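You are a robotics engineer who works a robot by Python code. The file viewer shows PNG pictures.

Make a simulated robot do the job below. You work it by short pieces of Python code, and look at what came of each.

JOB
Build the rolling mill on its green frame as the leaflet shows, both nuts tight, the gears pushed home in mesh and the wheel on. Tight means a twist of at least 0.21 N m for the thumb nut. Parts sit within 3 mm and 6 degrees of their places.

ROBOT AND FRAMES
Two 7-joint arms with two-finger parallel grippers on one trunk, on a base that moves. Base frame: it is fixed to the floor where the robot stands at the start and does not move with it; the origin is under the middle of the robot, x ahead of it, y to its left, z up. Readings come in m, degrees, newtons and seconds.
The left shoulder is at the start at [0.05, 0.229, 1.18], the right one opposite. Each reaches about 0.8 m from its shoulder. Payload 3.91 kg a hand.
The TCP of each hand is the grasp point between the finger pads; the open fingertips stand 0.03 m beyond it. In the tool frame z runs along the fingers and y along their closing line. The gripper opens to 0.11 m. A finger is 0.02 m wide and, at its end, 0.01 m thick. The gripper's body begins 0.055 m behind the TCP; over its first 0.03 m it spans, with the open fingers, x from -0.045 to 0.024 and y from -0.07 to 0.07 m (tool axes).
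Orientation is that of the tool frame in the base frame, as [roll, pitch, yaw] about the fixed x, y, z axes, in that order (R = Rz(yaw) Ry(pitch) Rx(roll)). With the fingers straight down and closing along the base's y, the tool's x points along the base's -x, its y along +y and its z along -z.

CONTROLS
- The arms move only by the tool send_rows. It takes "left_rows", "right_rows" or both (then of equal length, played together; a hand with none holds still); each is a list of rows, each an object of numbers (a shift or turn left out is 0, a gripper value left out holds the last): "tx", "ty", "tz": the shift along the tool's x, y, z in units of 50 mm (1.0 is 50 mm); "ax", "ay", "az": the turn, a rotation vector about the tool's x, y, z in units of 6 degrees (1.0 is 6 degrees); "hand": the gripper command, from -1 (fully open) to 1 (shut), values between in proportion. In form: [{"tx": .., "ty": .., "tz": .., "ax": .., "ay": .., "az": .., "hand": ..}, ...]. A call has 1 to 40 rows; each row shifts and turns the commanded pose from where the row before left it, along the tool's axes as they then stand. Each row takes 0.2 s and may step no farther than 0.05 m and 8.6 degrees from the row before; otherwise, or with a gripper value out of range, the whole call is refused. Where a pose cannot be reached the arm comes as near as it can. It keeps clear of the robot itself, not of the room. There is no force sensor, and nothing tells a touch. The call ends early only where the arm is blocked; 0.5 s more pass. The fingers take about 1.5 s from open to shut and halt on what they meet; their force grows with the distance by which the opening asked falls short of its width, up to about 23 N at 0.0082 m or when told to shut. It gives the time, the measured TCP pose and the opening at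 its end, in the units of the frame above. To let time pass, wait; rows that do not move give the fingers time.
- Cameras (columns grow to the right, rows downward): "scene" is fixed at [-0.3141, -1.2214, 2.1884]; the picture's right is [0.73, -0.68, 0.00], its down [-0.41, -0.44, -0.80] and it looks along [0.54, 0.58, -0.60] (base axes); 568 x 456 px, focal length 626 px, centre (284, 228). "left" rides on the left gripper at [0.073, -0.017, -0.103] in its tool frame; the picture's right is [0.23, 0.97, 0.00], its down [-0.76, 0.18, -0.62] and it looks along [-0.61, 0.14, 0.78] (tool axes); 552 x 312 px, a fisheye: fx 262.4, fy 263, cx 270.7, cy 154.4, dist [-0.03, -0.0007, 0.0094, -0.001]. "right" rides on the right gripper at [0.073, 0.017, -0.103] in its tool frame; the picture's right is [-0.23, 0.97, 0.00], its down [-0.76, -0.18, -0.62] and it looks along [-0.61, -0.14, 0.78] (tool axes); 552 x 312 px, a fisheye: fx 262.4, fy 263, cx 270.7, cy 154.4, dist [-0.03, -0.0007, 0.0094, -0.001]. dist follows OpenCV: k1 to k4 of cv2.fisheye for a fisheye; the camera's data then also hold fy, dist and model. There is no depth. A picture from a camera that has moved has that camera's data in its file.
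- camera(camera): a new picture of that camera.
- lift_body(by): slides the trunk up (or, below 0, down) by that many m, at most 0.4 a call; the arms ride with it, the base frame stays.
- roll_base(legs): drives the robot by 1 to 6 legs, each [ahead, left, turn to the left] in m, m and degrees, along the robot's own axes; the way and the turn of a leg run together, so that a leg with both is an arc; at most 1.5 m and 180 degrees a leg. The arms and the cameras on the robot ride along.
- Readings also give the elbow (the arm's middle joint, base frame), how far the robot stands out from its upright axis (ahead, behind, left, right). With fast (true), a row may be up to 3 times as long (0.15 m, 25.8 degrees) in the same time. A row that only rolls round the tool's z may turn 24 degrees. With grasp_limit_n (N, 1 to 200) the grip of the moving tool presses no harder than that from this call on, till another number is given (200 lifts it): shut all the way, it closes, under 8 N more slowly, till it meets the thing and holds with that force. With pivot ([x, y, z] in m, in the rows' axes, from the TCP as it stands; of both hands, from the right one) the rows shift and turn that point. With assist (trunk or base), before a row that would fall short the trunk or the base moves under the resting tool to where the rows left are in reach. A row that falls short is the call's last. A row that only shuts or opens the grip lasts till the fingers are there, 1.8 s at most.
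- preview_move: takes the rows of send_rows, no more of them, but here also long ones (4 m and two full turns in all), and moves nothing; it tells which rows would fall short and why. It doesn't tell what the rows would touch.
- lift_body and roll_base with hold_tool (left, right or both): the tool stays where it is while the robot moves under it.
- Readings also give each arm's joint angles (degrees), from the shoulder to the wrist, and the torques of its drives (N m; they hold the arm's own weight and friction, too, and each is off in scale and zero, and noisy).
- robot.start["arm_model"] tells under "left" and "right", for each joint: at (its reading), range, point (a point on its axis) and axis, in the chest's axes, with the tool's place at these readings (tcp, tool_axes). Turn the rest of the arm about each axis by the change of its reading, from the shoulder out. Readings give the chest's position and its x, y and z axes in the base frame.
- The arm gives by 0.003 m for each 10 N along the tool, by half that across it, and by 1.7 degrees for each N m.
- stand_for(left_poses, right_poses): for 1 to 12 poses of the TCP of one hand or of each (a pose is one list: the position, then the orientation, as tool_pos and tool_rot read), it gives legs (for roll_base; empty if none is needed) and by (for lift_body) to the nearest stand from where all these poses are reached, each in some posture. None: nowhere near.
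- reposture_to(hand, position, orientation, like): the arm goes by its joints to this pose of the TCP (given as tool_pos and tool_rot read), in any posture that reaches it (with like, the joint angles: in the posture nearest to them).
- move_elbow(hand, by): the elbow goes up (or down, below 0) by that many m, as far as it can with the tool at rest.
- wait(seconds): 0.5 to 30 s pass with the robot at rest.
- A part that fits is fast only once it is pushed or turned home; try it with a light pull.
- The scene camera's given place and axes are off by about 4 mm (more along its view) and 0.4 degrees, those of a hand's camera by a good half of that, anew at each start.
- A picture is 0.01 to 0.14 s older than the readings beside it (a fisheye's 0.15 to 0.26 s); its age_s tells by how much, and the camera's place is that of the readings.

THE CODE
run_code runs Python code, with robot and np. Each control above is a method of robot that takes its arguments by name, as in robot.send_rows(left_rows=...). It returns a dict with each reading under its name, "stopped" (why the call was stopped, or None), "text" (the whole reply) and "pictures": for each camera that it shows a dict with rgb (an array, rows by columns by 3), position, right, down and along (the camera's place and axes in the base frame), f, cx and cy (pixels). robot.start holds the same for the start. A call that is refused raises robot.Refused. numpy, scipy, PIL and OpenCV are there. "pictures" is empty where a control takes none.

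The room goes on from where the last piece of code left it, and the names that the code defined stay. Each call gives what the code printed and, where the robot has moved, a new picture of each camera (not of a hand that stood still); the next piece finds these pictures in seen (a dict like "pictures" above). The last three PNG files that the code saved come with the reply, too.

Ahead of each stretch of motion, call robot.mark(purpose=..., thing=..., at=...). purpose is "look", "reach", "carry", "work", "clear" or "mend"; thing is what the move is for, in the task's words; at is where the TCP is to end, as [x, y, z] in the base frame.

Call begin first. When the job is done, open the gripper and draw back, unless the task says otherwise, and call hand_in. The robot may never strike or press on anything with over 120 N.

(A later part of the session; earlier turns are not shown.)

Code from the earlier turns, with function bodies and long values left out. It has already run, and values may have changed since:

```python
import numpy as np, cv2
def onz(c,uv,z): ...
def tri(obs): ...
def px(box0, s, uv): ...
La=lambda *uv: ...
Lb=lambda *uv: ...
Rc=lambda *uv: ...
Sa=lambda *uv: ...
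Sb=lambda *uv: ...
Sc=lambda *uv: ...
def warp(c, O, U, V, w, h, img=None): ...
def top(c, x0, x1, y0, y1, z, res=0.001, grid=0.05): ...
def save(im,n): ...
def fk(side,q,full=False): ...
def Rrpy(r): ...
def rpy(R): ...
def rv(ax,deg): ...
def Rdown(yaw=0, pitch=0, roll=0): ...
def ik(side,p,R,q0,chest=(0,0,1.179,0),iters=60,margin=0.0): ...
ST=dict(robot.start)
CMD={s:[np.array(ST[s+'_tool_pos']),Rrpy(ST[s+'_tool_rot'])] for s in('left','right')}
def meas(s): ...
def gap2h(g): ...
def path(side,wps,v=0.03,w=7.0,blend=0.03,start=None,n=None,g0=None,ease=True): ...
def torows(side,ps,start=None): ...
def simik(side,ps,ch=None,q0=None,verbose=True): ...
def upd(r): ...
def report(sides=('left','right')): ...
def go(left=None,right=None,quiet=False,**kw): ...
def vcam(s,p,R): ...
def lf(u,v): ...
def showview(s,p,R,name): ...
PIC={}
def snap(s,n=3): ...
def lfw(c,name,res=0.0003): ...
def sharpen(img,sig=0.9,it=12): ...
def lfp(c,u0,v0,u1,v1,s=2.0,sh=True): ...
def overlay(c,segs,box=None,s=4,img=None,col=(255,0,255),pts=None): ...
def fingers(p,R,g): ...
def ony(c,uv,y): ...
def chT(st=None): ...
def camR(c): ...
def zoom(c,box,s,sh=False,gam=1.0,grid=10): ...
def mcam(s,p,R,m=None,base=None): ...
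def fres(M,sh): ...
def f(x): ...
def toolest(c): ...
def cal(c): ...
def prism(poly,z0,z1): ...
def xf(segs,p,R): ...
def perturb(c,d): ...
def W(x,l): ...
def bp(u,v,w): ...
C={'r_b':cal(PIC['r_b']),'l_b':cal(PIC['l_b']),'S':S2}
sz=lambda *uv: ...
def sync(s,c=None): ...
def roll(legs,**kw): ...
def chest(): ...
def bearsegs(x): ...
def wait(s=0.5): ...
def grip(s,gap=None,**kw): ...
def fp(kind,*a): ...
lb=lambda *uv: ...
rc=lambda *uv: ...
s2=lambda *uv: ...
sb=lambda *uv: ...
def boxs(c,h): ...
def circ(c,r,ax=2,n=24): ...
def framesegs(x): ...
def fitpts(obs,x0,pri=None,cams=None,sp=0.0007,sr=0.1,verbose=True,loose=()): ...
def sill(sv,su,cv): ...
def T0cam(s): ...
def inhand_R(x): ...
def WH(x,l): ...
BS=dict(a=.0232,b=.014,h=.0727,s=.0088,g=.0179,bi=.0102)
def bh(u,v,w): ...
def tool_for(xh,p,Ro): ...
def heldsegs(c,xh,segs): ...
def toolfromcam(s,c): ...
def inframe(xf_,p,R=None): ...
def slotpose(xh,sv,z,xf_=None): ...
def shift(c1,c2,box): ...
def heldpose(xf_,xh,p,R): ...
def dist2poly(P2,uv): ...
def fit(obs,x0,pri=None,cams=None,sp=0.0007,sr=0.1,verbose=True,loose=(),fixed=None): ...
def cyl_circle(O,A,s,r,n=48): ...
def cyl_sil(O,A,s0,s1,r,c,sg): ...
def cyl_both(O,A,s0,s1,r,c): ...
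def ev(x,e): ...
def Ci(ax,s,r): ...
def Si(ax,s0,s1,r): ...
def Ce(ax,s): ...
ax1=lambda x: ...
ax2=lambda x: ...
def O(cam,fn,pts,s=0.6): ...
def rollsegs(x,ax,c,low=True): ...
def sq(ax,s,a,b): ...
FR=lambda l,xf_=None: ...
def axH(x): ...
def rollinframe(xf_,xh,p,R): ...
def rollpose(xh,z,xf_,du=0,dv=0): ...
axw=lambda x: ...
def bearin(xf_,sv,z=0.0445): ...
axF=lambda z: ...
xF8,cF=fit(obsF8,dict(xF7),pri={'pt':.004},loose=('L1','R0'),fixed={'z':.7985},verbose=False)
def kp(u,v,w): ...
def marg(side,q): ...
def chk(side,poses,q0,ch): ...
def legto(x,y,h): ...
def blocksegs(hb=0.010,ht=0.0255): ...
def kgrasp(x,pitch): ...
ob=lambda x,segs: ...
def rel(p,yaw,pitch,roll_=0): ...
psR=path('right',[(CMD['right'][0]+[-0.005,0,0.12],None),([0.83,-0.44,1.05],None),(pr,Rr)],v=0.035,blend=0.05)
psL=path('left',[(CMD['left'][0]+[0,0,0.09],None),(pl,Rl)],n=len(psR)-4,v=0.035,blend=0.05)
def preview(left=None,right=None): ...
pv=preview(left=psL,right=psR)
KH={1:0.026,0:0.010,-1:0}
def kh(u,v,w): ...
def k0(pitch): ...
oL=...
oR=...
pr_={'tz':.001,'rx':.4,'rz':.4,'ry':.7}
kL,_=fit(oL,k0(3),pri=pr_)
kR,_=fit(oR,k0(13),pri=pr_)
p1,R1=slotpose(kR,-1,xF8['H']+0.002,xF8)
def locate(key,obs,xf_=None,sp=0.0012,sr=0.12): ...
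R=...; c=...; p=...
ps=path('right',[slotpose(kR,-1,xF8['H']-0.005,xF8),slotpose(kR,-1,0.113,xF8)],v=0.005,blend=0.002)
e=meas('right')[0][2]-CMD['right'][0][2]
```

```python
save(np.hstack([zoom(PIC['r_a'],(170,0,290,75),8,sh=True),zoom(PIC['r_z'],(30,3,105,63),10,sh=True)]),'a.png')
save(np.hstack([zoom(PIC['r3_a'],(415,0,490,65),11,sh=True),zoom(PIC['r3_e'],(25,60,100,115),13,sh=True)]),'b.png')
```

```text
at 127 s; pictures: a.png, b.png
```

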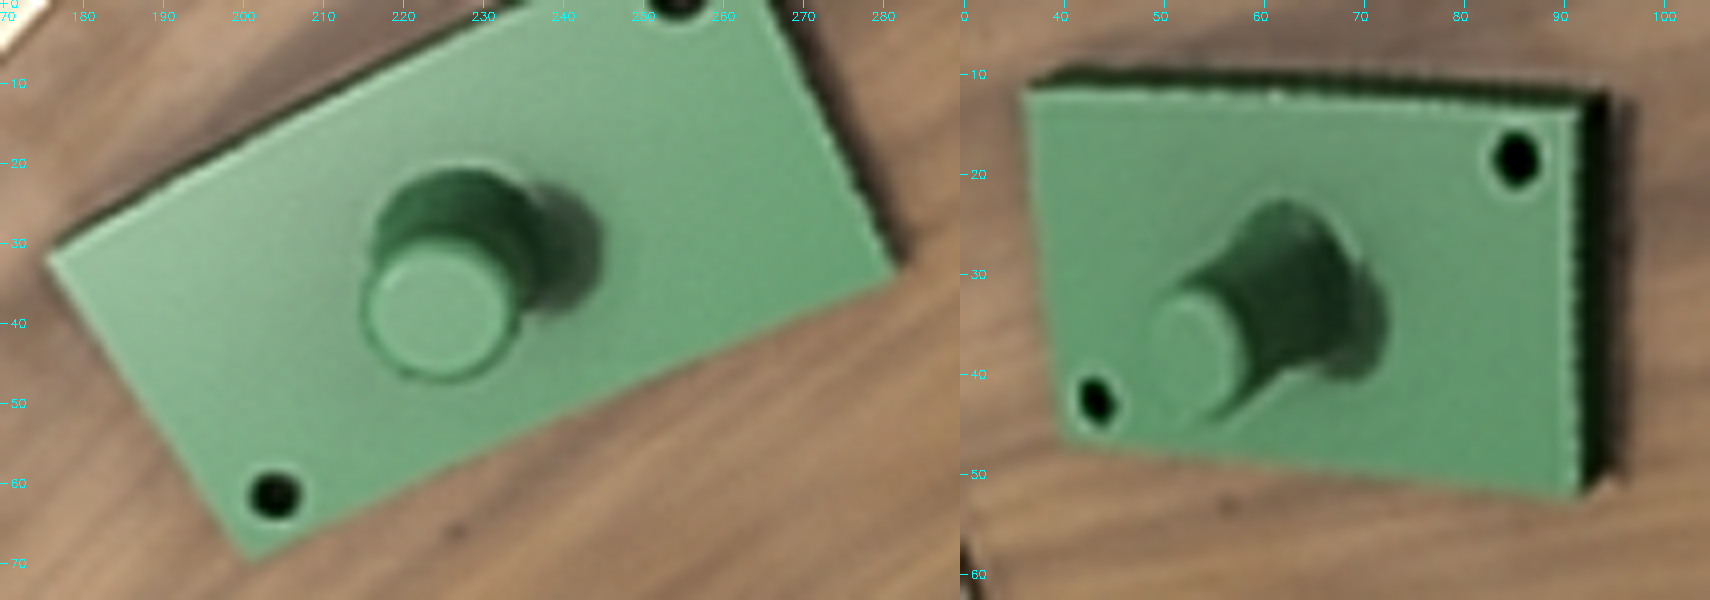

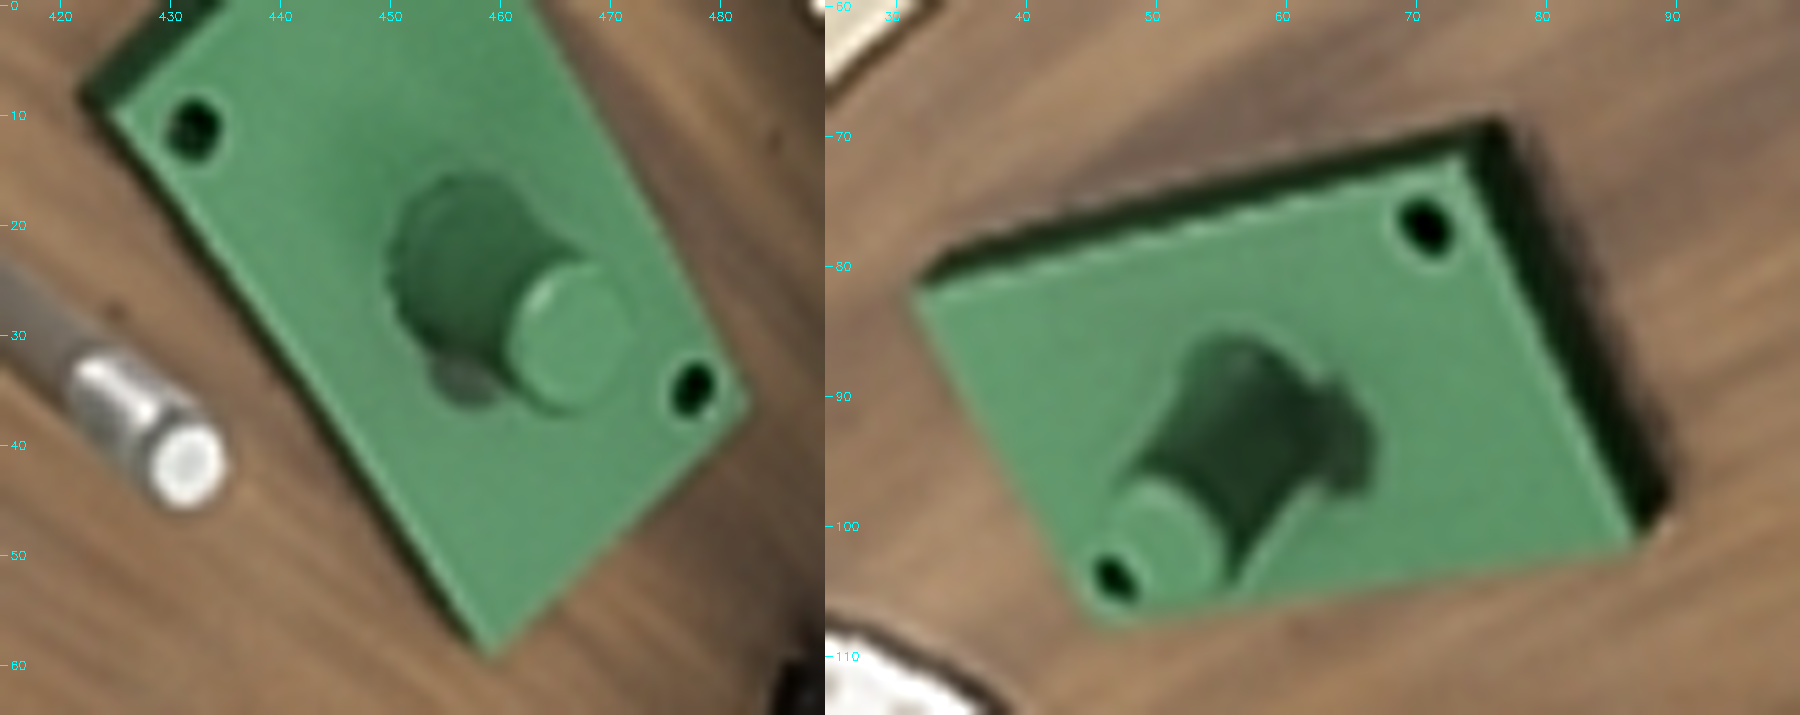

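```python
for k in('r_a','r3_a','r3_e'): C[k]=cal(PIC[k])
def cp_(u,v,w=1): return lambda x:W(x,[u*x['ca'],v*x['cb'],w*x['ct']])
def ch_(u): return lambda x:W(x,[u*x['hu'],-u*x['hv'],x['ct']])
axC=lambda x:(W(x,[0,0,0]),np.array([0,0,1.]))
obsC=[('r_a',cp_(-1,-1),(175,32)),('r_a',cp_(1,-1),(200.7,70.3)),('r_a',cp_(1,1),(282,33.7)),('r_a',ch_(1),(204,61.6)),('r_a',Ce(axC,'kh'),(224.7,37.8))]+O('r_a',Ci(axC,'kh','kr'),[(215,38),(234.3,38)])+O('r_a',Ci(axC,'ct','kf'),[(228,20.7),(237.5,29)])
obsC+=[('r_z',cp_(-1,-1),(35.7,11.7)),('r_z',cp_(1,-1),(39.5,47)),('r_z',cp_(1,1),(91.5,52.7)),('r_z',cp_(-1,1),(91.3,13.6)),('r_z',cp_(-1,1,0),(94.5,11.5)),('r_z',cp_(1,1,0),(94.8,49.8)),('r_z',ch_(1),(43.4,42.8)),('r_z',ch_(-1),(85.3,18.5)),('r_z',Ce(axC,'kh'),(53.2,38))]
obsC+=[('r3_a',cp_(1,-1),(424,9.8)),('r3_a',cp_(1,-1,0),(421.3,7.7)),('r3_a',cp_(1,1),(459,59.7)),('r3_a',cp_(-1,1),(483,36)),('r3_a',ch_(1),(432.2,11.3)),('r3_a',ch_(-1),(477.5,35)),('r3_a',Ce(axC,'kh'),(466.3,30))]
obsC+=[('r3_e',cp_(-1,-1),(31,82.5)),('r3_e',cp_(-1,1),(73.6,71.2)),('r3_e',cp_(-1,1,0),(76.7,68.3)),('r3_e',cp_(1,1),(87.2,101.7)),('r3_e',cp_(1,1,0),(89.8,98.3)),('r3_e',ch_(1),(47,104)),('r3_e',ch_(-1),(70.8,77))]
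xC,cC=fit(obsC,dict(x=.585,y=-.31,z=.7985,yaw=-11,ca=.036,cb=.064,ct=.01,hu=.0262,hv=.0527,kh=.04,kr=.011,kf=.015),fixed={'z':.7985})
```

```text
x 0.5872±0.0006, y -0.3043±0.0007, yaw -11.2723±0.2333, ca 0.0359±0.0003, cb 0.0655±0.0004, ct 0.0101±0.0007, hu 0.0262±0.0005, hv 0.0531±0.0005, kh 0.0378±0.0011, kr 0.0124±0.0006, kf 0.0149±0.0007
res rms 0.33 big []
   [('r3_a', [0.2, 0.2, 0.0], [0.02, -0.02, -0.02]), ('r3_e', [-0.1, -0.0, 0.1], [-0.02, 0.02, -0.02]), ('r_a', [0.4, -0.1, 0.1], [-0.02, -0.04, 0.0]), ('r_z', [-0.4, -0.1, 0.0], [-0.01, 0.05, -0.05])]
at 127 s; pictures: none, as the robot has not moved
```

```python
robot.mark(purpose='clear',thing='right black block',at=(CMD['right'][0]+[0,0,0.07]).round(4).tolist())
pr=CMD['right'][0]+[0,0,0.0035]
r=go(right=path('right',[(pr,None,0.042)],n=3),quiet=True)
sync('left',PIC['l3_g'])
gC=W(xC,[0,0,0.047]); RC=Rdown(xC['yaw'],2)
p1,R1=slotpose(kL,1,xF8['H']+0.002,xF8)
robot.mark(purpose='carry',thing='second black block into the left slot; right hand to the cap',at=slotpose(kL,1,0.109,xF8)[0].round(4).tolist())
psR=path('right',[(pr+[0,0,0.075],None),([0.54,0.0,1.03],Rdown(-3,5),0.05),(gC+[-0.01,0.02,0.13],RC,0.05),(gC+[0,0,0.055],RC,0.05)],v=0.035,blend=0.045)
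psL=[(CMD['left'][0],CMD['left'][1],1.0)]*6; psL+=path('left',[(p1+[-0.003,0.006,0.055],R1),(p1,R1)],n=len(psR)-6,v=0.025,blend=0.025)
simik('right',psR); simik('left',psL); pv=preview(left=psL,right=psR)
print(min(np.linalg.norm(a[0]-b[0]) for a,b in zip(psL,psR)))
r=go(left=psL,right=psR); wait(); PIC['l3_h']=snap('left',5); PIC['r3_h']=snap('right',4); c=C['l3_h']=cal(PIC['l3_h']); C['r3_h']=cal(PIC['r3_h'])
save(np.vstack([zoom(c,(80,25,320,135),8,sh=True,gam=.7),overlay(c,framesegs(xF8),(80,25,320,135),8)]),'a.png')
def capsegs(x): return boxs([0,0,x['ct']/2],[x['ca'],x['cb'],x['ct']/2])+[circ([u*x['hu'],-u*x['hv'],x['ct']],.0045) for u in(1,-1)]+[circ([0,0,x['kh']],x['kr']),circ([0,0,x['ct']],x['kf'])]
c=C['r3_h']; save(overlay(c,ob(xC,capsegs(xC)),(150,0,400,150),7),'b.png')
```

```text
right ik end [  80.   83.  -96.  108.  -98.   73. -142.] worst 0.0 0.0 min margin 11.8
left ik end [  92.   63.  -94.  123.  -93.   86. -116.] worst 0.0 0.0 min margin 15.4
every row is in reach
0.216259590206448
left t 132.6 pos [0.5927 0.3667 0.9849] err mm [ 0.8 -0.5  2.1] rot err [0.01 0.15 0.16] gap 0.0278 
   q [93.2, 62.8, -95.7, 122.8, -92.8, 85.6, -116.0] tau [14.18, 0.87, 9.09, 0.1, 0.04, 0.13, 0.12]
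right t 132.6 pos [ 0.5862 -0.3058  0.9023] err mm [-1.  -1.5  1.8] rot err [ 0.27 -0.16 -0.02] gap 0.0496 
   q [76.2, 83.0, -92.3, 108.3, -97.7, 73.6, -142.4] tau [7.3, 3.15, 5.84, 0.08, -0.17, -0.14, 0.05]
   chest [0.2061, 0.119, 1.1839] base [0.2053, 0.1172, -0.1]
at 133 s; pictures: scene, right, left, a.png, b.png
```

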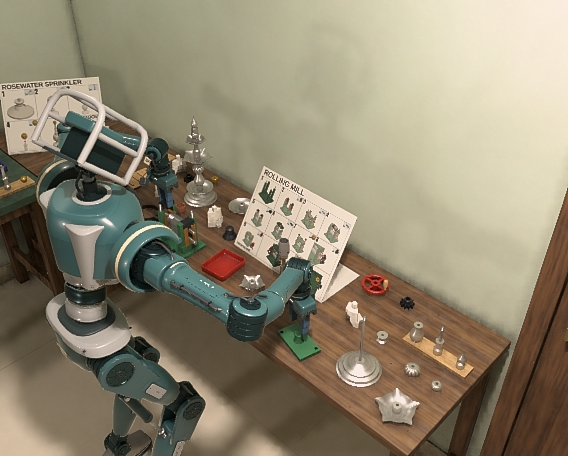

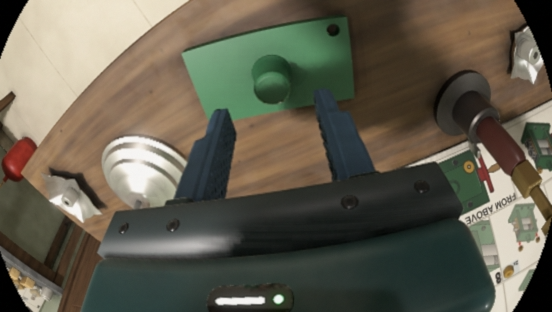

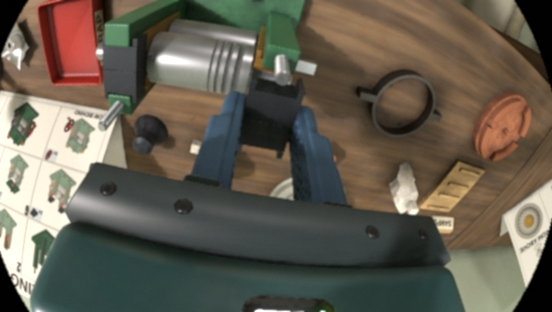

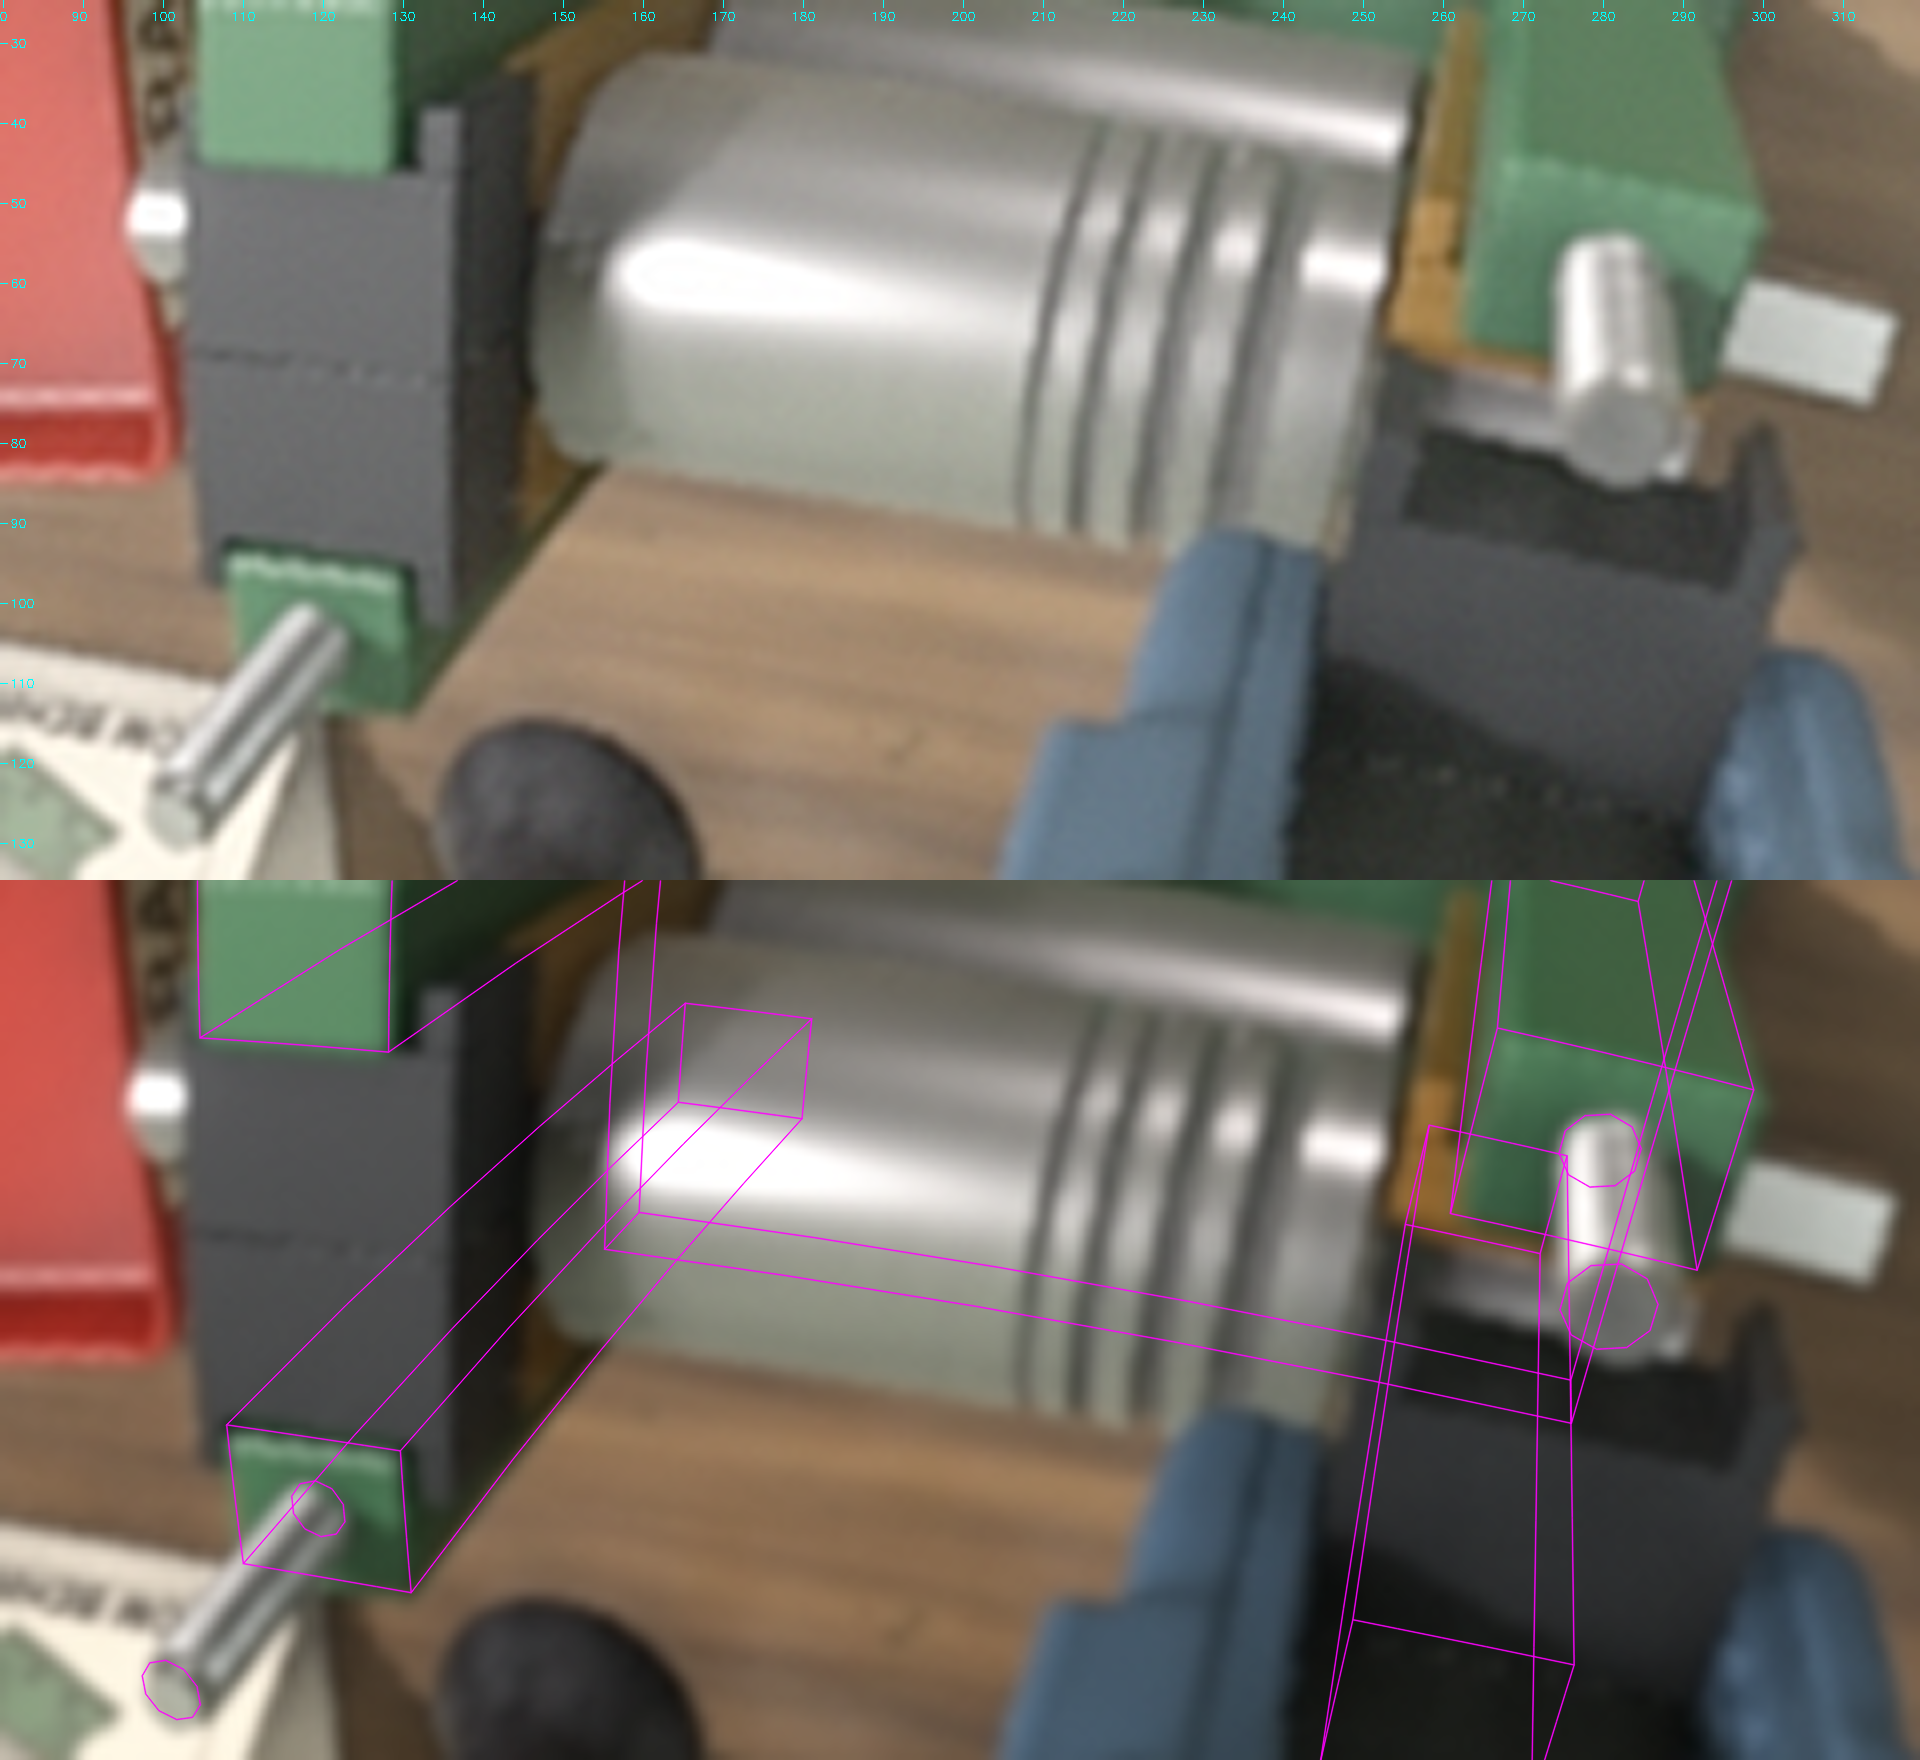

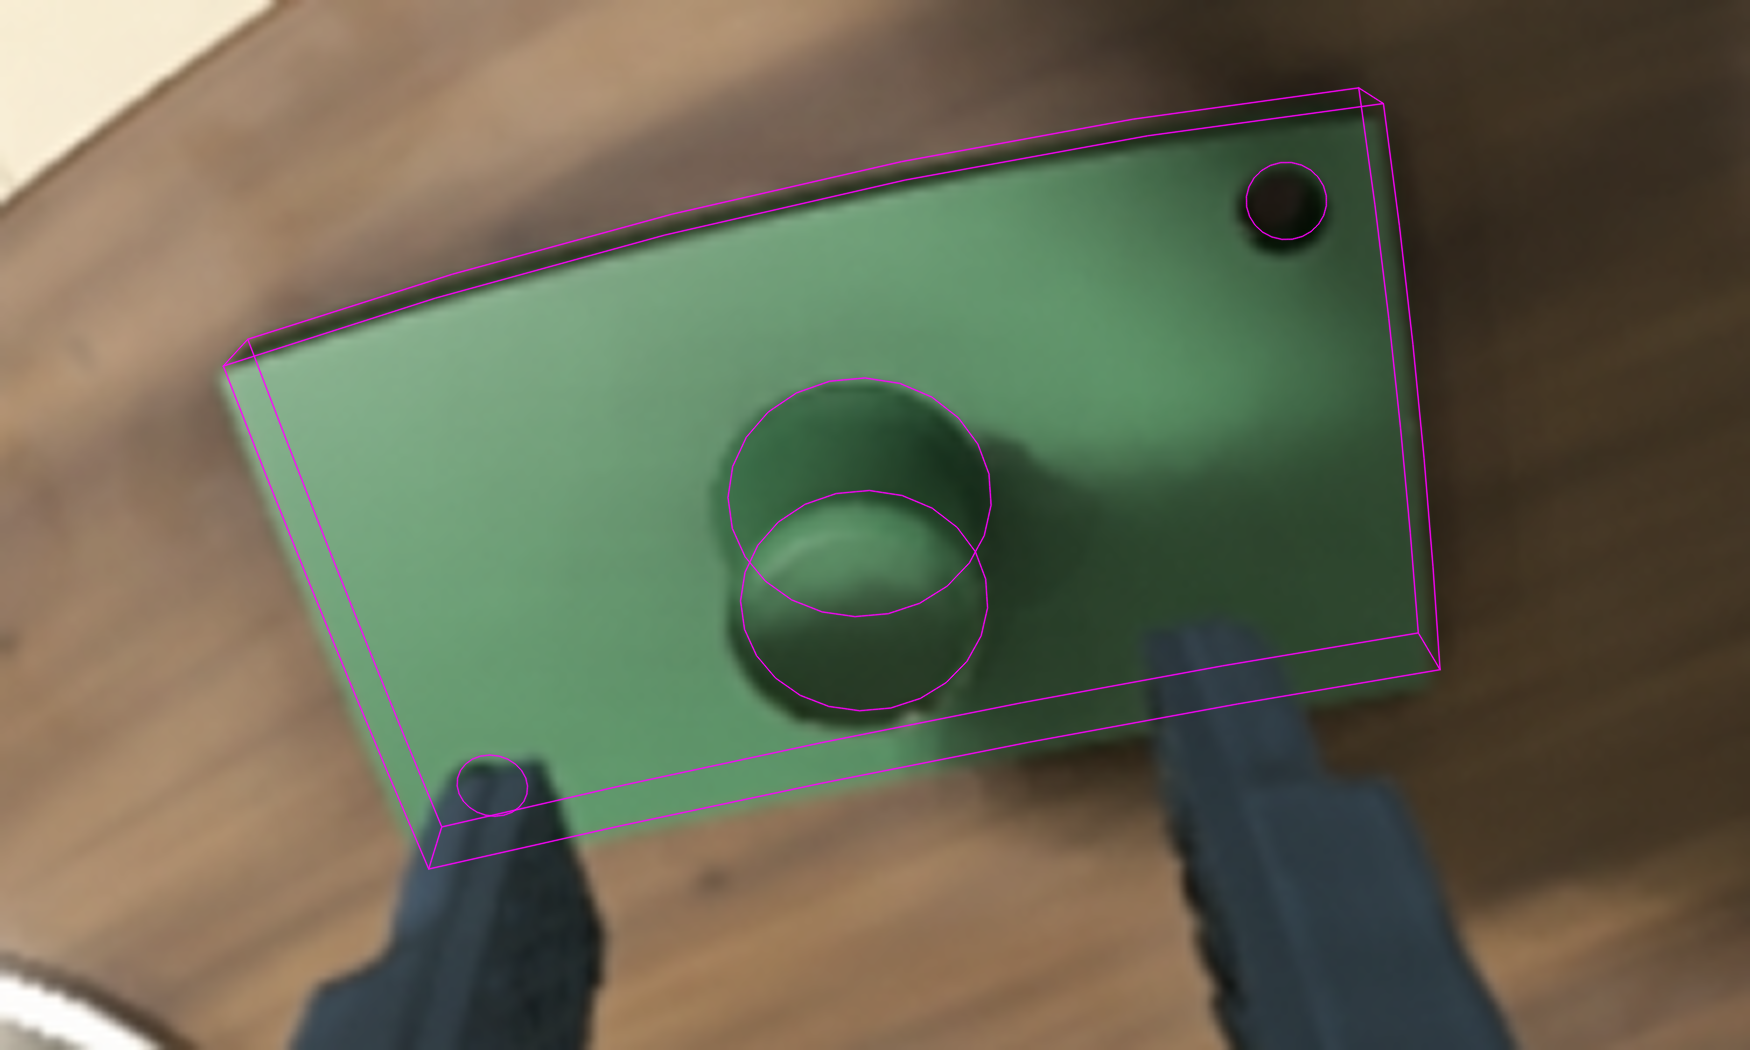

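```python
c,p,R=locate('l3_h',[(fp('post',-1,1,-1,-1),(267.3,43.7)),(fp('post',-1,1,-1,1),(300.5,51.5)),(fp('post',-1,1,1,-1),(261.7,67)),(fp('post',-1,1,1,1),(293.5,74),1),(fp('stud',-1),(282,79.3)),(fp('stud',1),(101.3,126.8)),
(fp('post',-1,-1,1,1),(128.8,46.7)),(fp('post',-1,-1,1,-1),(104.5,44.8)),(fp('post',1,-1,-1,-1),(107.8,93.7)),(fp('post',1,-1,-1,1),(130,96.3)),(fp('post',1,-1,1,1),(131,114.2))])
heldpose(xF8,kL,p,R); CMD['left']=[p,R]
z7=lambda *uv:px((150,0),7,uv)
obsC2=obsC+[('r3_h',cp_(-1,-1),z7(218,374)),('r3_h',cp_(-1,1),z7(1382,113)),('r3_h',cp_(1,1),z7(1437,685),1),('r3_h',ch_(-1),z7(1283,210)),('r3_h',Ce(axC,'kh'),z7(857,614),1)]
xC2,cC=fit(obsC2,dict(xC),fixed={'z':.7985}); CMD['right']=list(toolfromcam('right',cC['r3_h']))
gC=W(xC2,[0,0,0.049]); RC=Rdown(xC2['yaw'],0)
psL=path('left',[slotpose(kL,1,xF8['H']-0.004,xF8),slotpose(kL,1,0.113,xF8)],v=0.005,blend=0.002)
psR=path('right',[(gC+[0,0,0.025],RC,0.046),(gC,RC,0.044)],n=len(psL),blend=0.012)
r=go(left=psL,right=psR); e=meas('left')[0][2]-CMD['left'][0][2]
if e<0.003:
    psL=path('left',[slotpose(kL,1,0.1065,xF8)],n=4,ease=False)
    r=go(left=psL,right=[(CMD['right'][0],CMD['right'][1],1.0)]*4); wait(); print(ST['right_finger_gap'])
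PIC['l3_i']=snap('left',4); PIC['r3_i']=snap('right',4); heldpose(xF8,kL,*toolest(PIC['l3_i']))
save(zoom(PIC['l3_i'],(220,45,330,165),8,sh=True,gam=.6),'a.png')
```

```text
dummy 0.0000±1.0000
res rms 0.44 big []
   [('l3_h', [-0.0, -0.7, -0.8], [-0.01, -0.0, -0.0])]
held in frame mm [  0.2  51.5 140. ] rot [0.04 0.16 0.09]
x 0.5874±0.0005, y -0.3047±0.0006, yaw -11.3509±0.1804, ca 0.0360±0.0002, cb 0.0655±0.0003, ct 0.0103±0.0007, hu 0.0262±0.0004, hv 0.0531±0.0004, kh 0.0379±0.0010, kr 0.0124±0.0006, kf 0.0150±0.0007
res rms 0.33 big []
   [('r3_a', [0.2, 0.2, -0.0], [0.01, -0.03, -0.03]), ('r3_e', [-0.1, -0.1, 0.1], [-0.04, 0.01, -0.01]), ('r3_h', [-0.3, 0.3, -0.4], [0.02, 0.04, 0.02]), ('r_a', [0.5, -0.3, 0.2], [-0.04, -0.06, -0.0]), ('r_z', [-0.3, -0.1, 0.1], [-0.04, 0.03, -0.05])]
left t 135.2 pos [0.5927 0.3681 0.9557] err mm [ 0.8  0.9 -1.1] rot err [0.01 0.15 0.16] gap 0.0278 
   q [89.9, 62.8, -97.3, 122.4, -96.6, 82.6, -116.0] tau [13.52, 1.07, 8.98, 0.8, -0.04, 0.05, 0.07]
right t 135.2 pos [ 0.589  -0.3049  0.847 ] err mm [ 1.6 -0.2 -0.5] rot err [-0.39  0.08  0.15] gap 0.0437 
   q [70.7, 78.3, -94.9, 102.9, -100.1, 68.0, -142.0] tau [7.99, 4.06, 5.42, 0.39, -0.09, -0.05, 0.02]
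   chest [0.206, 0.119, 1.1839] base [0.2053, 0.1172, -0.1]
left t 136.1 pos [0.5923 0.3673 0.9527] err mm [0.4 0.1 2.4] rot err [ 0.02 -0.05  0.06] gap 0.0278 
   q [89.3, 62.8, -97.5, 122.2, -97.2, 82.1, -116.0] tau [10.97, 1.26, 6.73, 0.53, -0.16, -0.33, 0.05]
right t 136.1 pos [ 0.5885 -0.3052  0.8471] err mm [ 1.1 -0.5 -0.4] rot err [-0.31 -0.04 -0.05] gap 0.0257 
   q [70.6, 78.4, -94.9, 102.8, -99.9, 67.8, -142.2] tau [8.47, 3.86, 5.61, 0.78, 0.05, 0.07, 0.03]
   chest [0.2057, 0.1188, 1.184] base [0.2053, 0.1172, -0.1]
0.0257
held in frame mm [  0.6  52.4 108.5] rot [ 0.02 -0.    0.1 ]
at 137 s; pictures: scene, right, left, a.png
```

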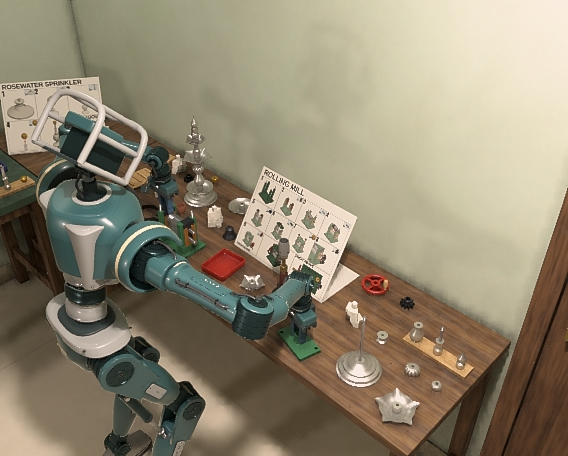

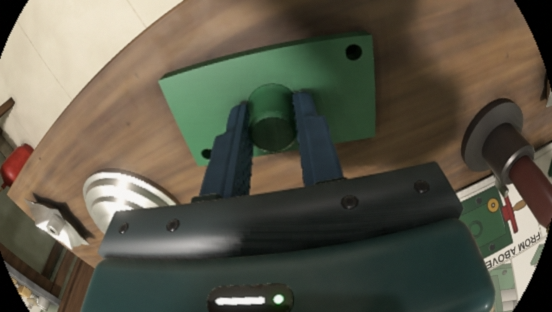

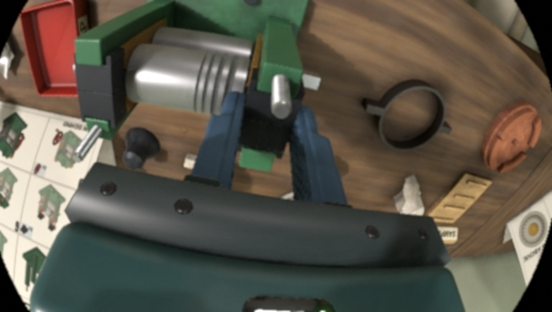

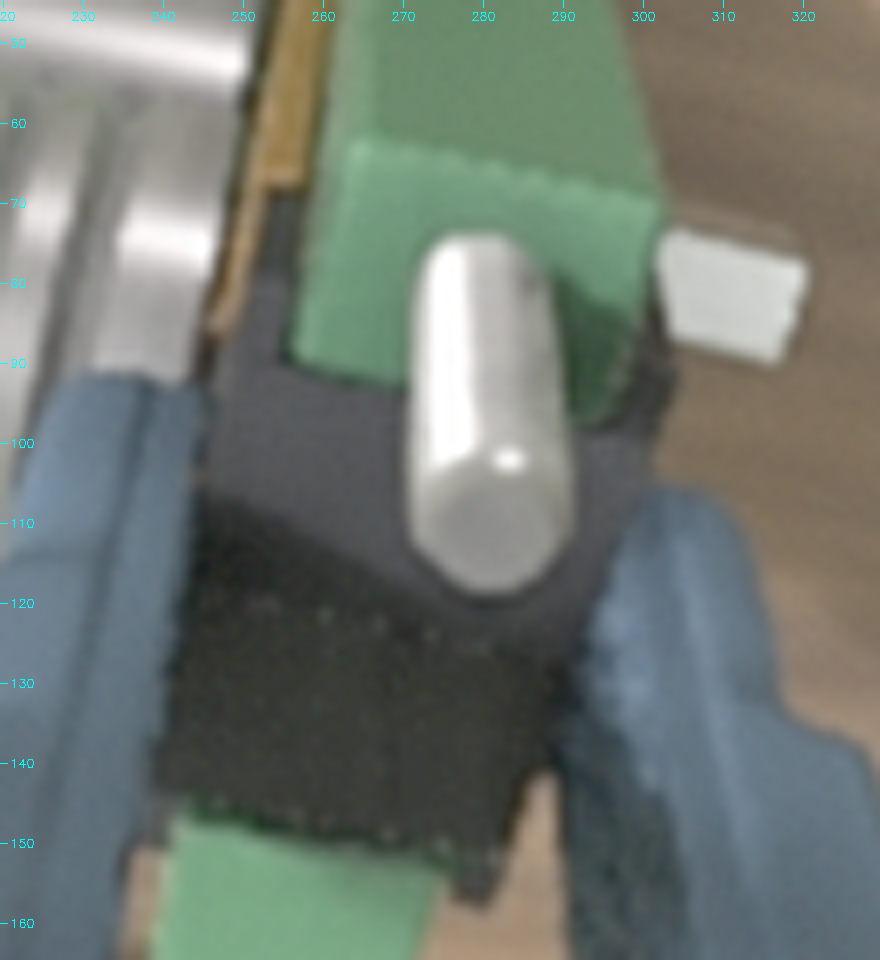

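```python
robot.mark(purpose='clear',thing='left black block',at=[0.535,0.54,1.03])
pl=CMD['left'][0]+[0,0,0.002]
r=go(left=path('left',[(pl,None,0.042)],n=3),quiet=True)
sync('right',PIC['r3_i'])
xHC=dict(tx=0,ty=0,tz=0.0488,rx=0,ry=0,rz=0)
def cappose(xh,z): return tool_for(xh,FR([0,0,z],xF8),rv([0,0,1],xF8['yaw']))
pH,RH=cappose(xHC,0.173)
robot.mark(purpose='carry',thing='cap onto the studs',at=cappose(xHC,0.137)[0].round(4).tolist())
psL=path('left',[(pl+[0,0,0.075],None),([0.535,0.54,1.03],Rdown(-10,3),0.05)],v=0.03,blend=0.025)
psR=path('right',[(CMD['right'][0]+[0,0,0.07],None),([0.555,-0.10,1.02],Rdown(-4,0)),(pH+[-0.005,-0.06,0.028],RH),(pH+[0,0,0.02],RH),(pH,RH)],v=0.035,blend=0.04)
simik('right',psR); simik('left',psL); pv=preview(left=psL,right=psR)
r=go(left=psL,right=psR); wait(); PIC['l3_j']=snap('left',5); PIC['r3_j']=snap('right',5); c=C['r3_j']=cal(PIC['r3_j']); C['l3_j']=cal(PIC['l3_j'])
save(np.vstack([zoom(c,(145,0,405,185),5,sh=True,gam=.7),overlay(c,framesegs(xF8)+heldsegs(c,xHC,capsegs(xC2)),(145,0,405,185),5)]),'a.png')
c=C['l3_j']; save(np.hstack([zoom(c,(10,0,140,130),7,sh=True,gam=.8),overlay(c,framesegs(xF8)+heldsegs(C['r3_j'],xHC,capsegs(xC2)),(10,0,140,130),7)]),'b.png')
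```

```text
right ik end [  92.  -21.  -87.   61.  -89.   93. -101.] worst 0.0 0.0 min margin 1.6
left ik end [  99.   95.  -91.  121.  -88.   94. -163.] worst 0.0 0.0 min margin 8.8
every row is in reach
left t 143.0 pos [0.5364 0.5407 1.0281] err mm [ 1.4  0.7 -1.9] rot err [-0.02 -0.1  -0.1 ] gap 0.0503 
   q [95.1, 94.9, -87.2, 121.3, -87.1, 93.9, -163.4] tau [7.08, 0.95, 8.06, 0.05, 0.02, 0.06, 0.06]
right t 143.0 pos [0.5972 0.3151 1.0216] err mm [1.4 0.2 1.3] rot err [ 0.01 -0.2  -0.35] gap 0.0257 
   q [94.2, -21.2, -88.9, 61.2, -86.7, 91.5, -100.7] tau [17.34, 2.57, 7.99, -0.71, -0.01, 0.06, 0.06]
   chest [0.2069, 0.1212, 1.1813] base [0.2053, 0.1172, -0.1]
at 144 s; pictures: scene, right, left, a.png, b.png
```

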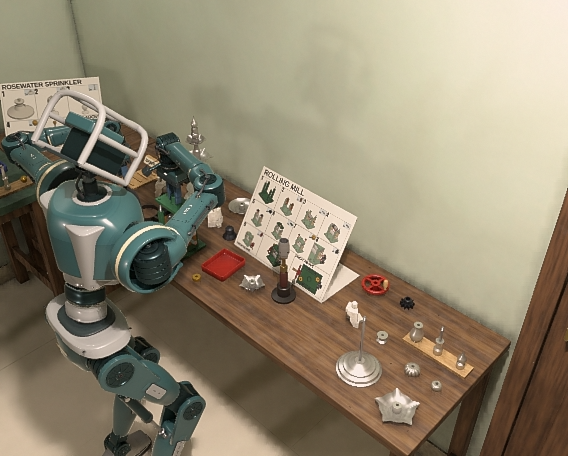

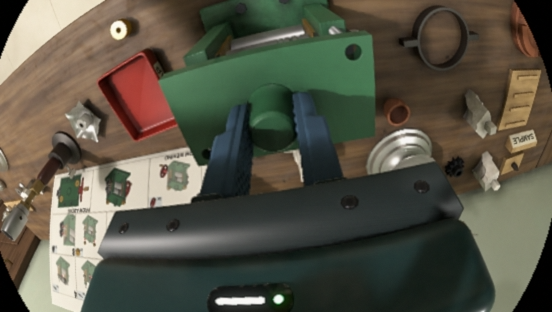

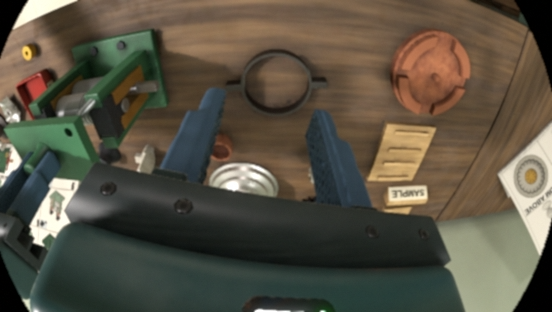

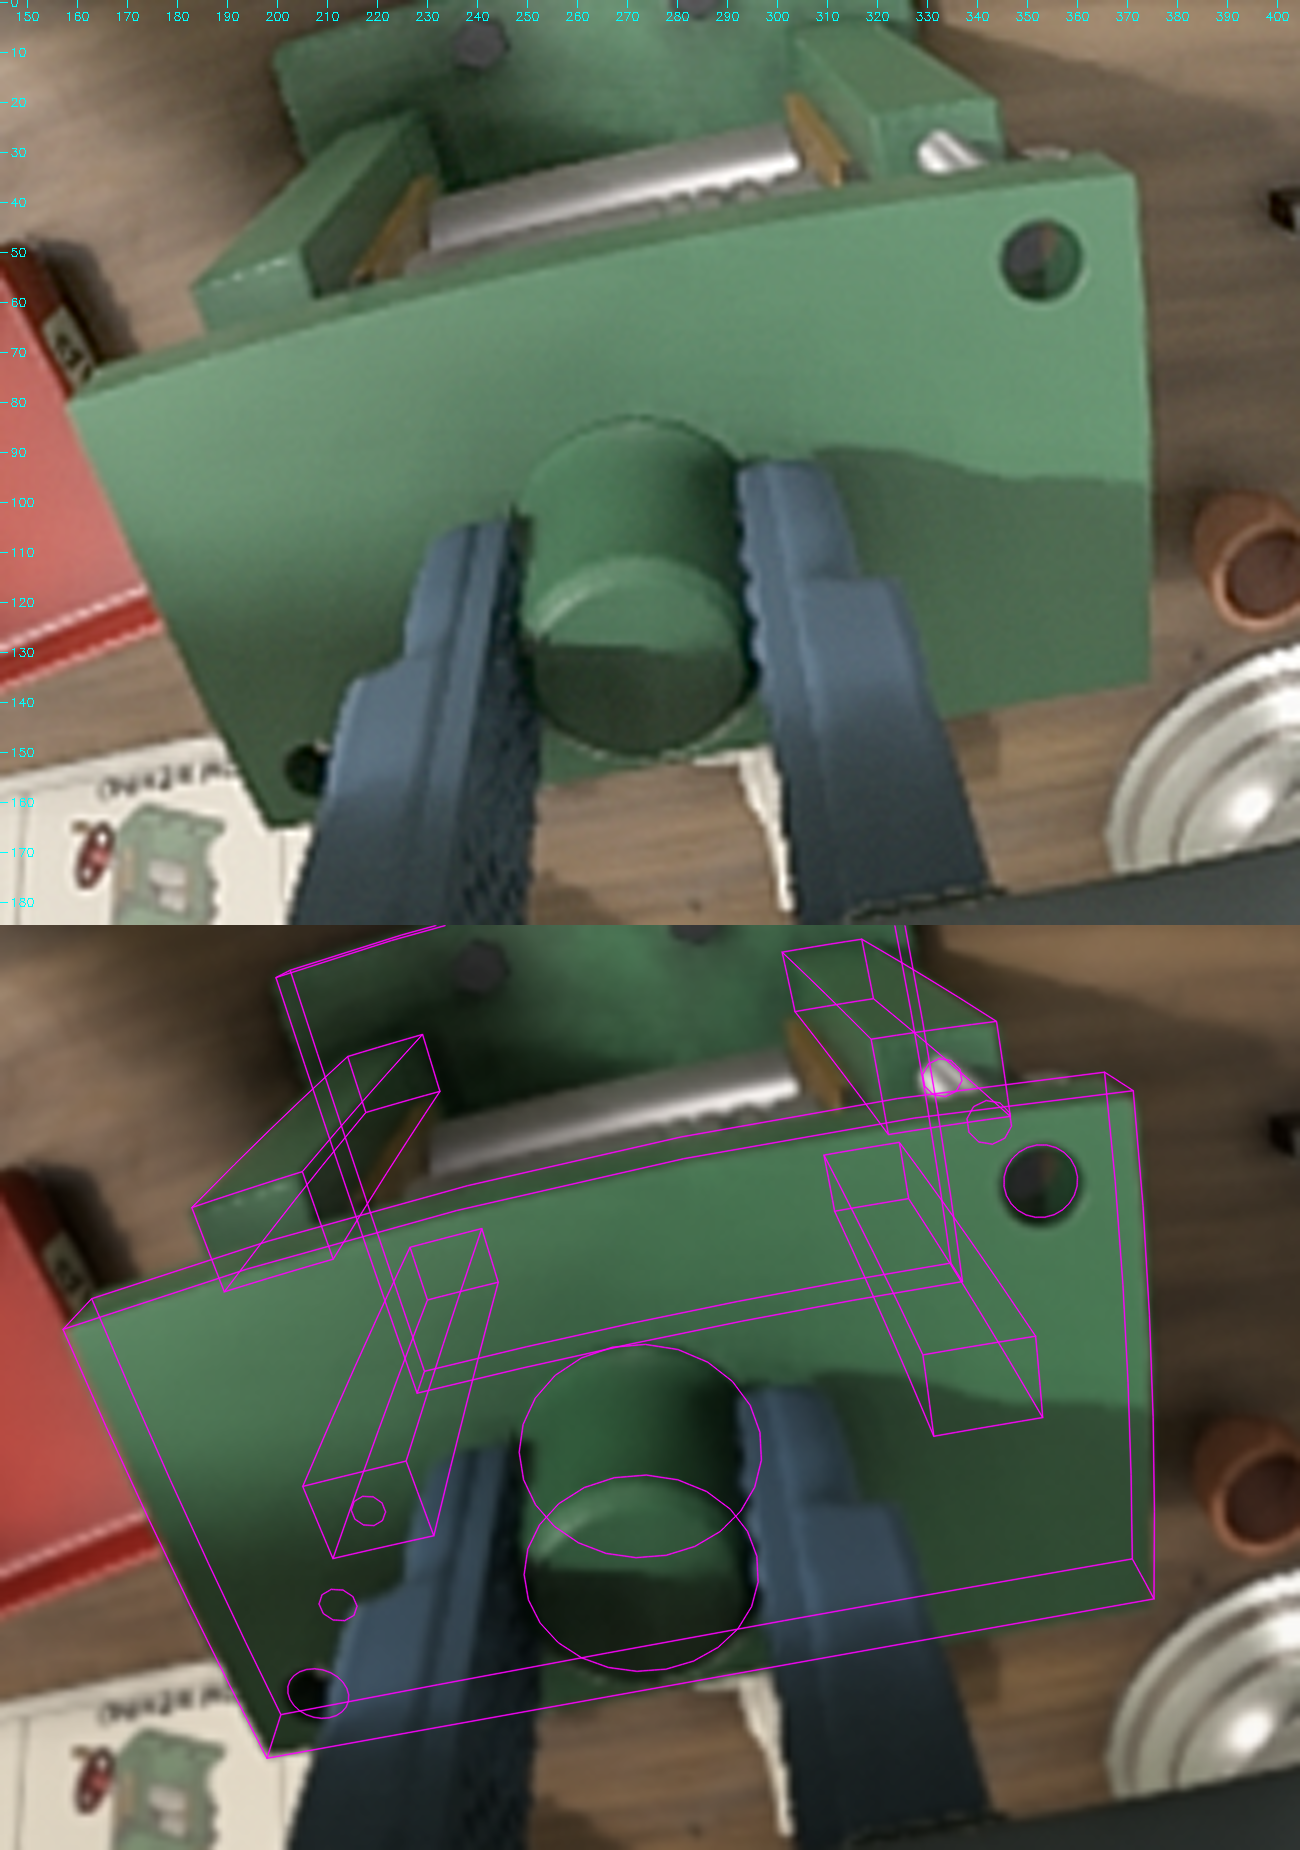

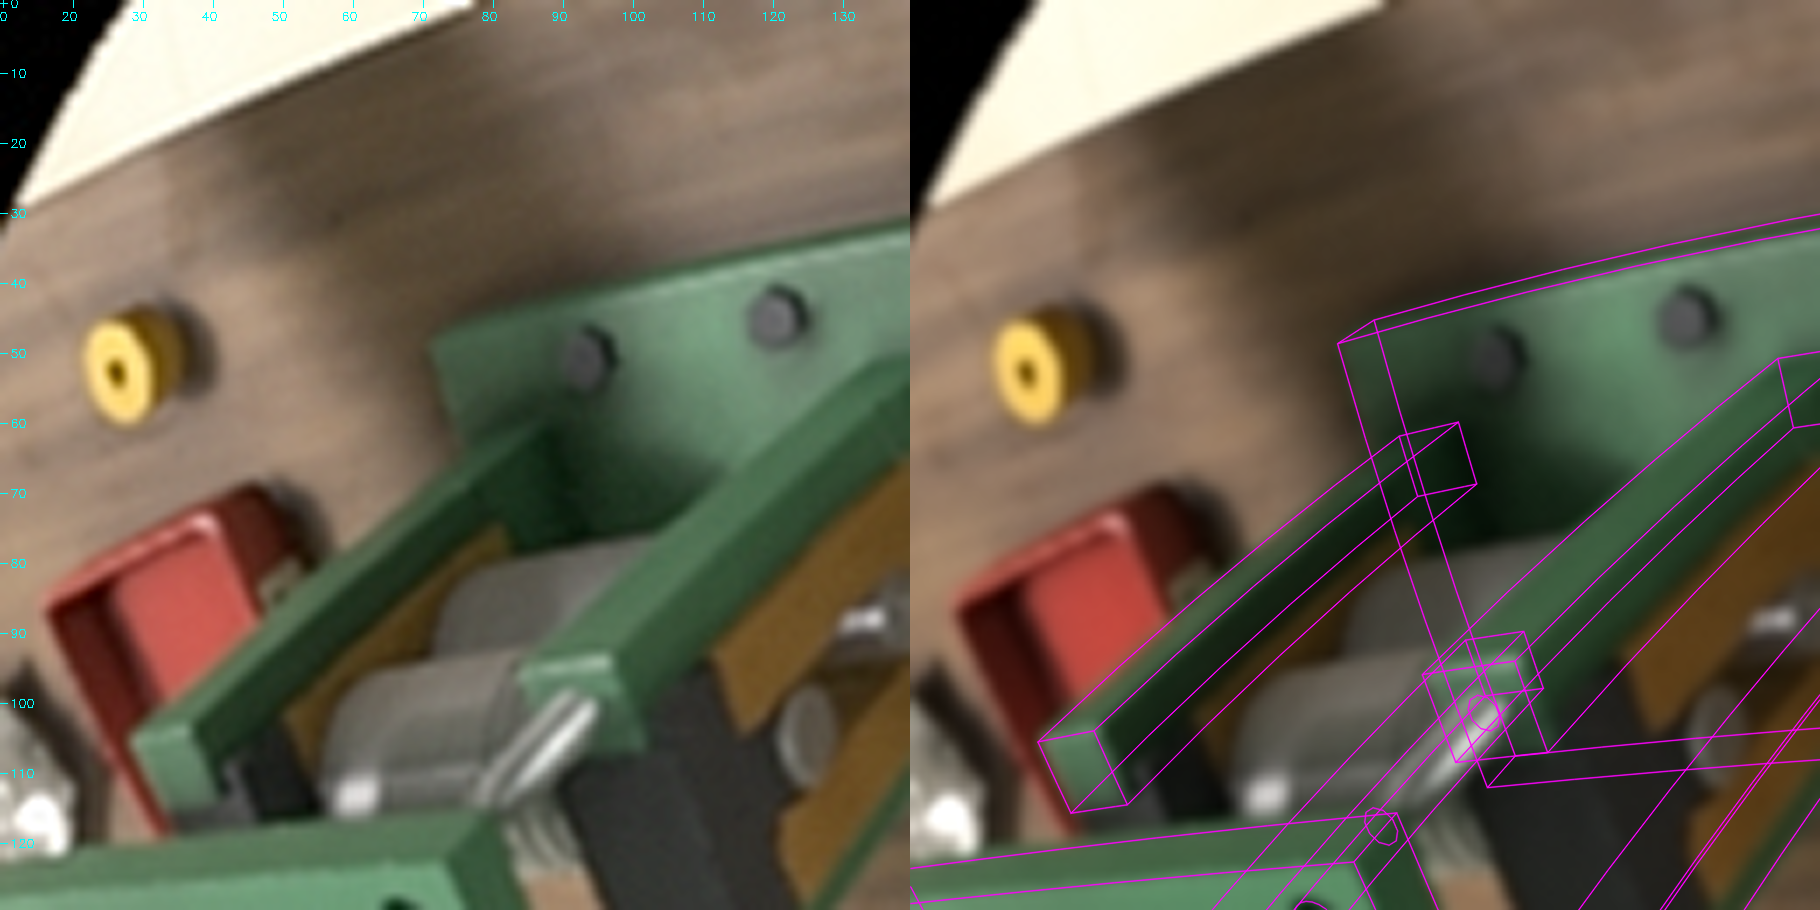

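```python
cph=lambda u,v,w=1:(lambda x:WH(x,[u*.036,v*.0655,w*.0102])); chh=lambda u:(lambda x:WH(x,[u*.0262,-u*.053,.0102]))
oC=[('TR',cph(-1,-1),(158,80.7)),('TR',cph(-1,1),(371.7,34.8)),('TR',cph(1,1),(374.4,136)),('TR',cph(1,-1),(198,165.7)),('TR',chh(-1),(353,51.8)),('TR',chh(1),(207,153.7),1),('TR',cph(-1,1,0),(364.7,29.7))]
xHC,_=fit(oC,dict(xHC),pri={'tz':.001,'rx':.4,'ry':.6})
c,p,R=locate('r3_j',[(fp('post',-1,-1,-1,-1),(183,57.5)),(fp('post',-1,-1,-1,1),(204.5,50.5)),(fp('post',-1,1,-1,-1),(319.5,23)),(fp('post',-1,1,-1,1),(343.7,19.7)),(fp('plate',-1,-1),(199.3,11.5))])
heldpose(xF8,xHC,p,R); CMD['right']=[p,R]
ps=path('right',[cappose(xHC,0.168),cappose(xHC,0.153)],v=0.004,blend=0.002)
r=go(right=ps); e=meas('right')[0][2]-CMD['right'][0][2]; PIC['r3_k']=snap('right',3)
print(e,shift(PIC['r3_j'],PIC['r3_k'],(362,110,385,142)),shift(PIC['r3_j'],PIC['r3_k'],(152,72,180,100)))
save(zoom(PIC['r3_k'],(145,0,405,185),6,sh=True,gam=.7),'a.png')
```

```text
tx -0.0007±0.0003, ty -0.0001±0.0002, tz 0.0491±0.0004, rx 0.0995±0.3416, ry 0.0162±0.4143, rz -0.3410±0.1881
res rms 0.86 big []
   [('TR', [0.0, -0.0, -0.0], [0.0, -0.0, 0.0])]
dummy 0.0000±1.0000
res rms 0.65 big []
   [('r3_j', [-0.6, 0.0, -0.7], [0.04, 0.06, -0.07])]
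held in frame mm [  2.3   0.4 172.9] rot [ 0.11 -0.15 -0.75]
right t 145.6 pos [0.5955 0.3157 1.0004] err mm [ 0.4  0.6 -0.2] rot err [0.39 0.14 0.31] gap 0.0257 
   q [92.1, -20.7, -90.4, 62.3, -87.6, 89.6, -101.3] tau [16.31, 0.2, 7.85, -0.86, 0.02, 0.07, 0.0]
   chest [0.2069, 0.1212, 1.1813] base [0.2053, 0.1172, -0.1]
-0.00018013258088234174 (array([ 1.96, 11.05]), 0.859) (array([-0.33, -0.96]), 0.683)
at 146 s; pictures: scene, right, a.png
```

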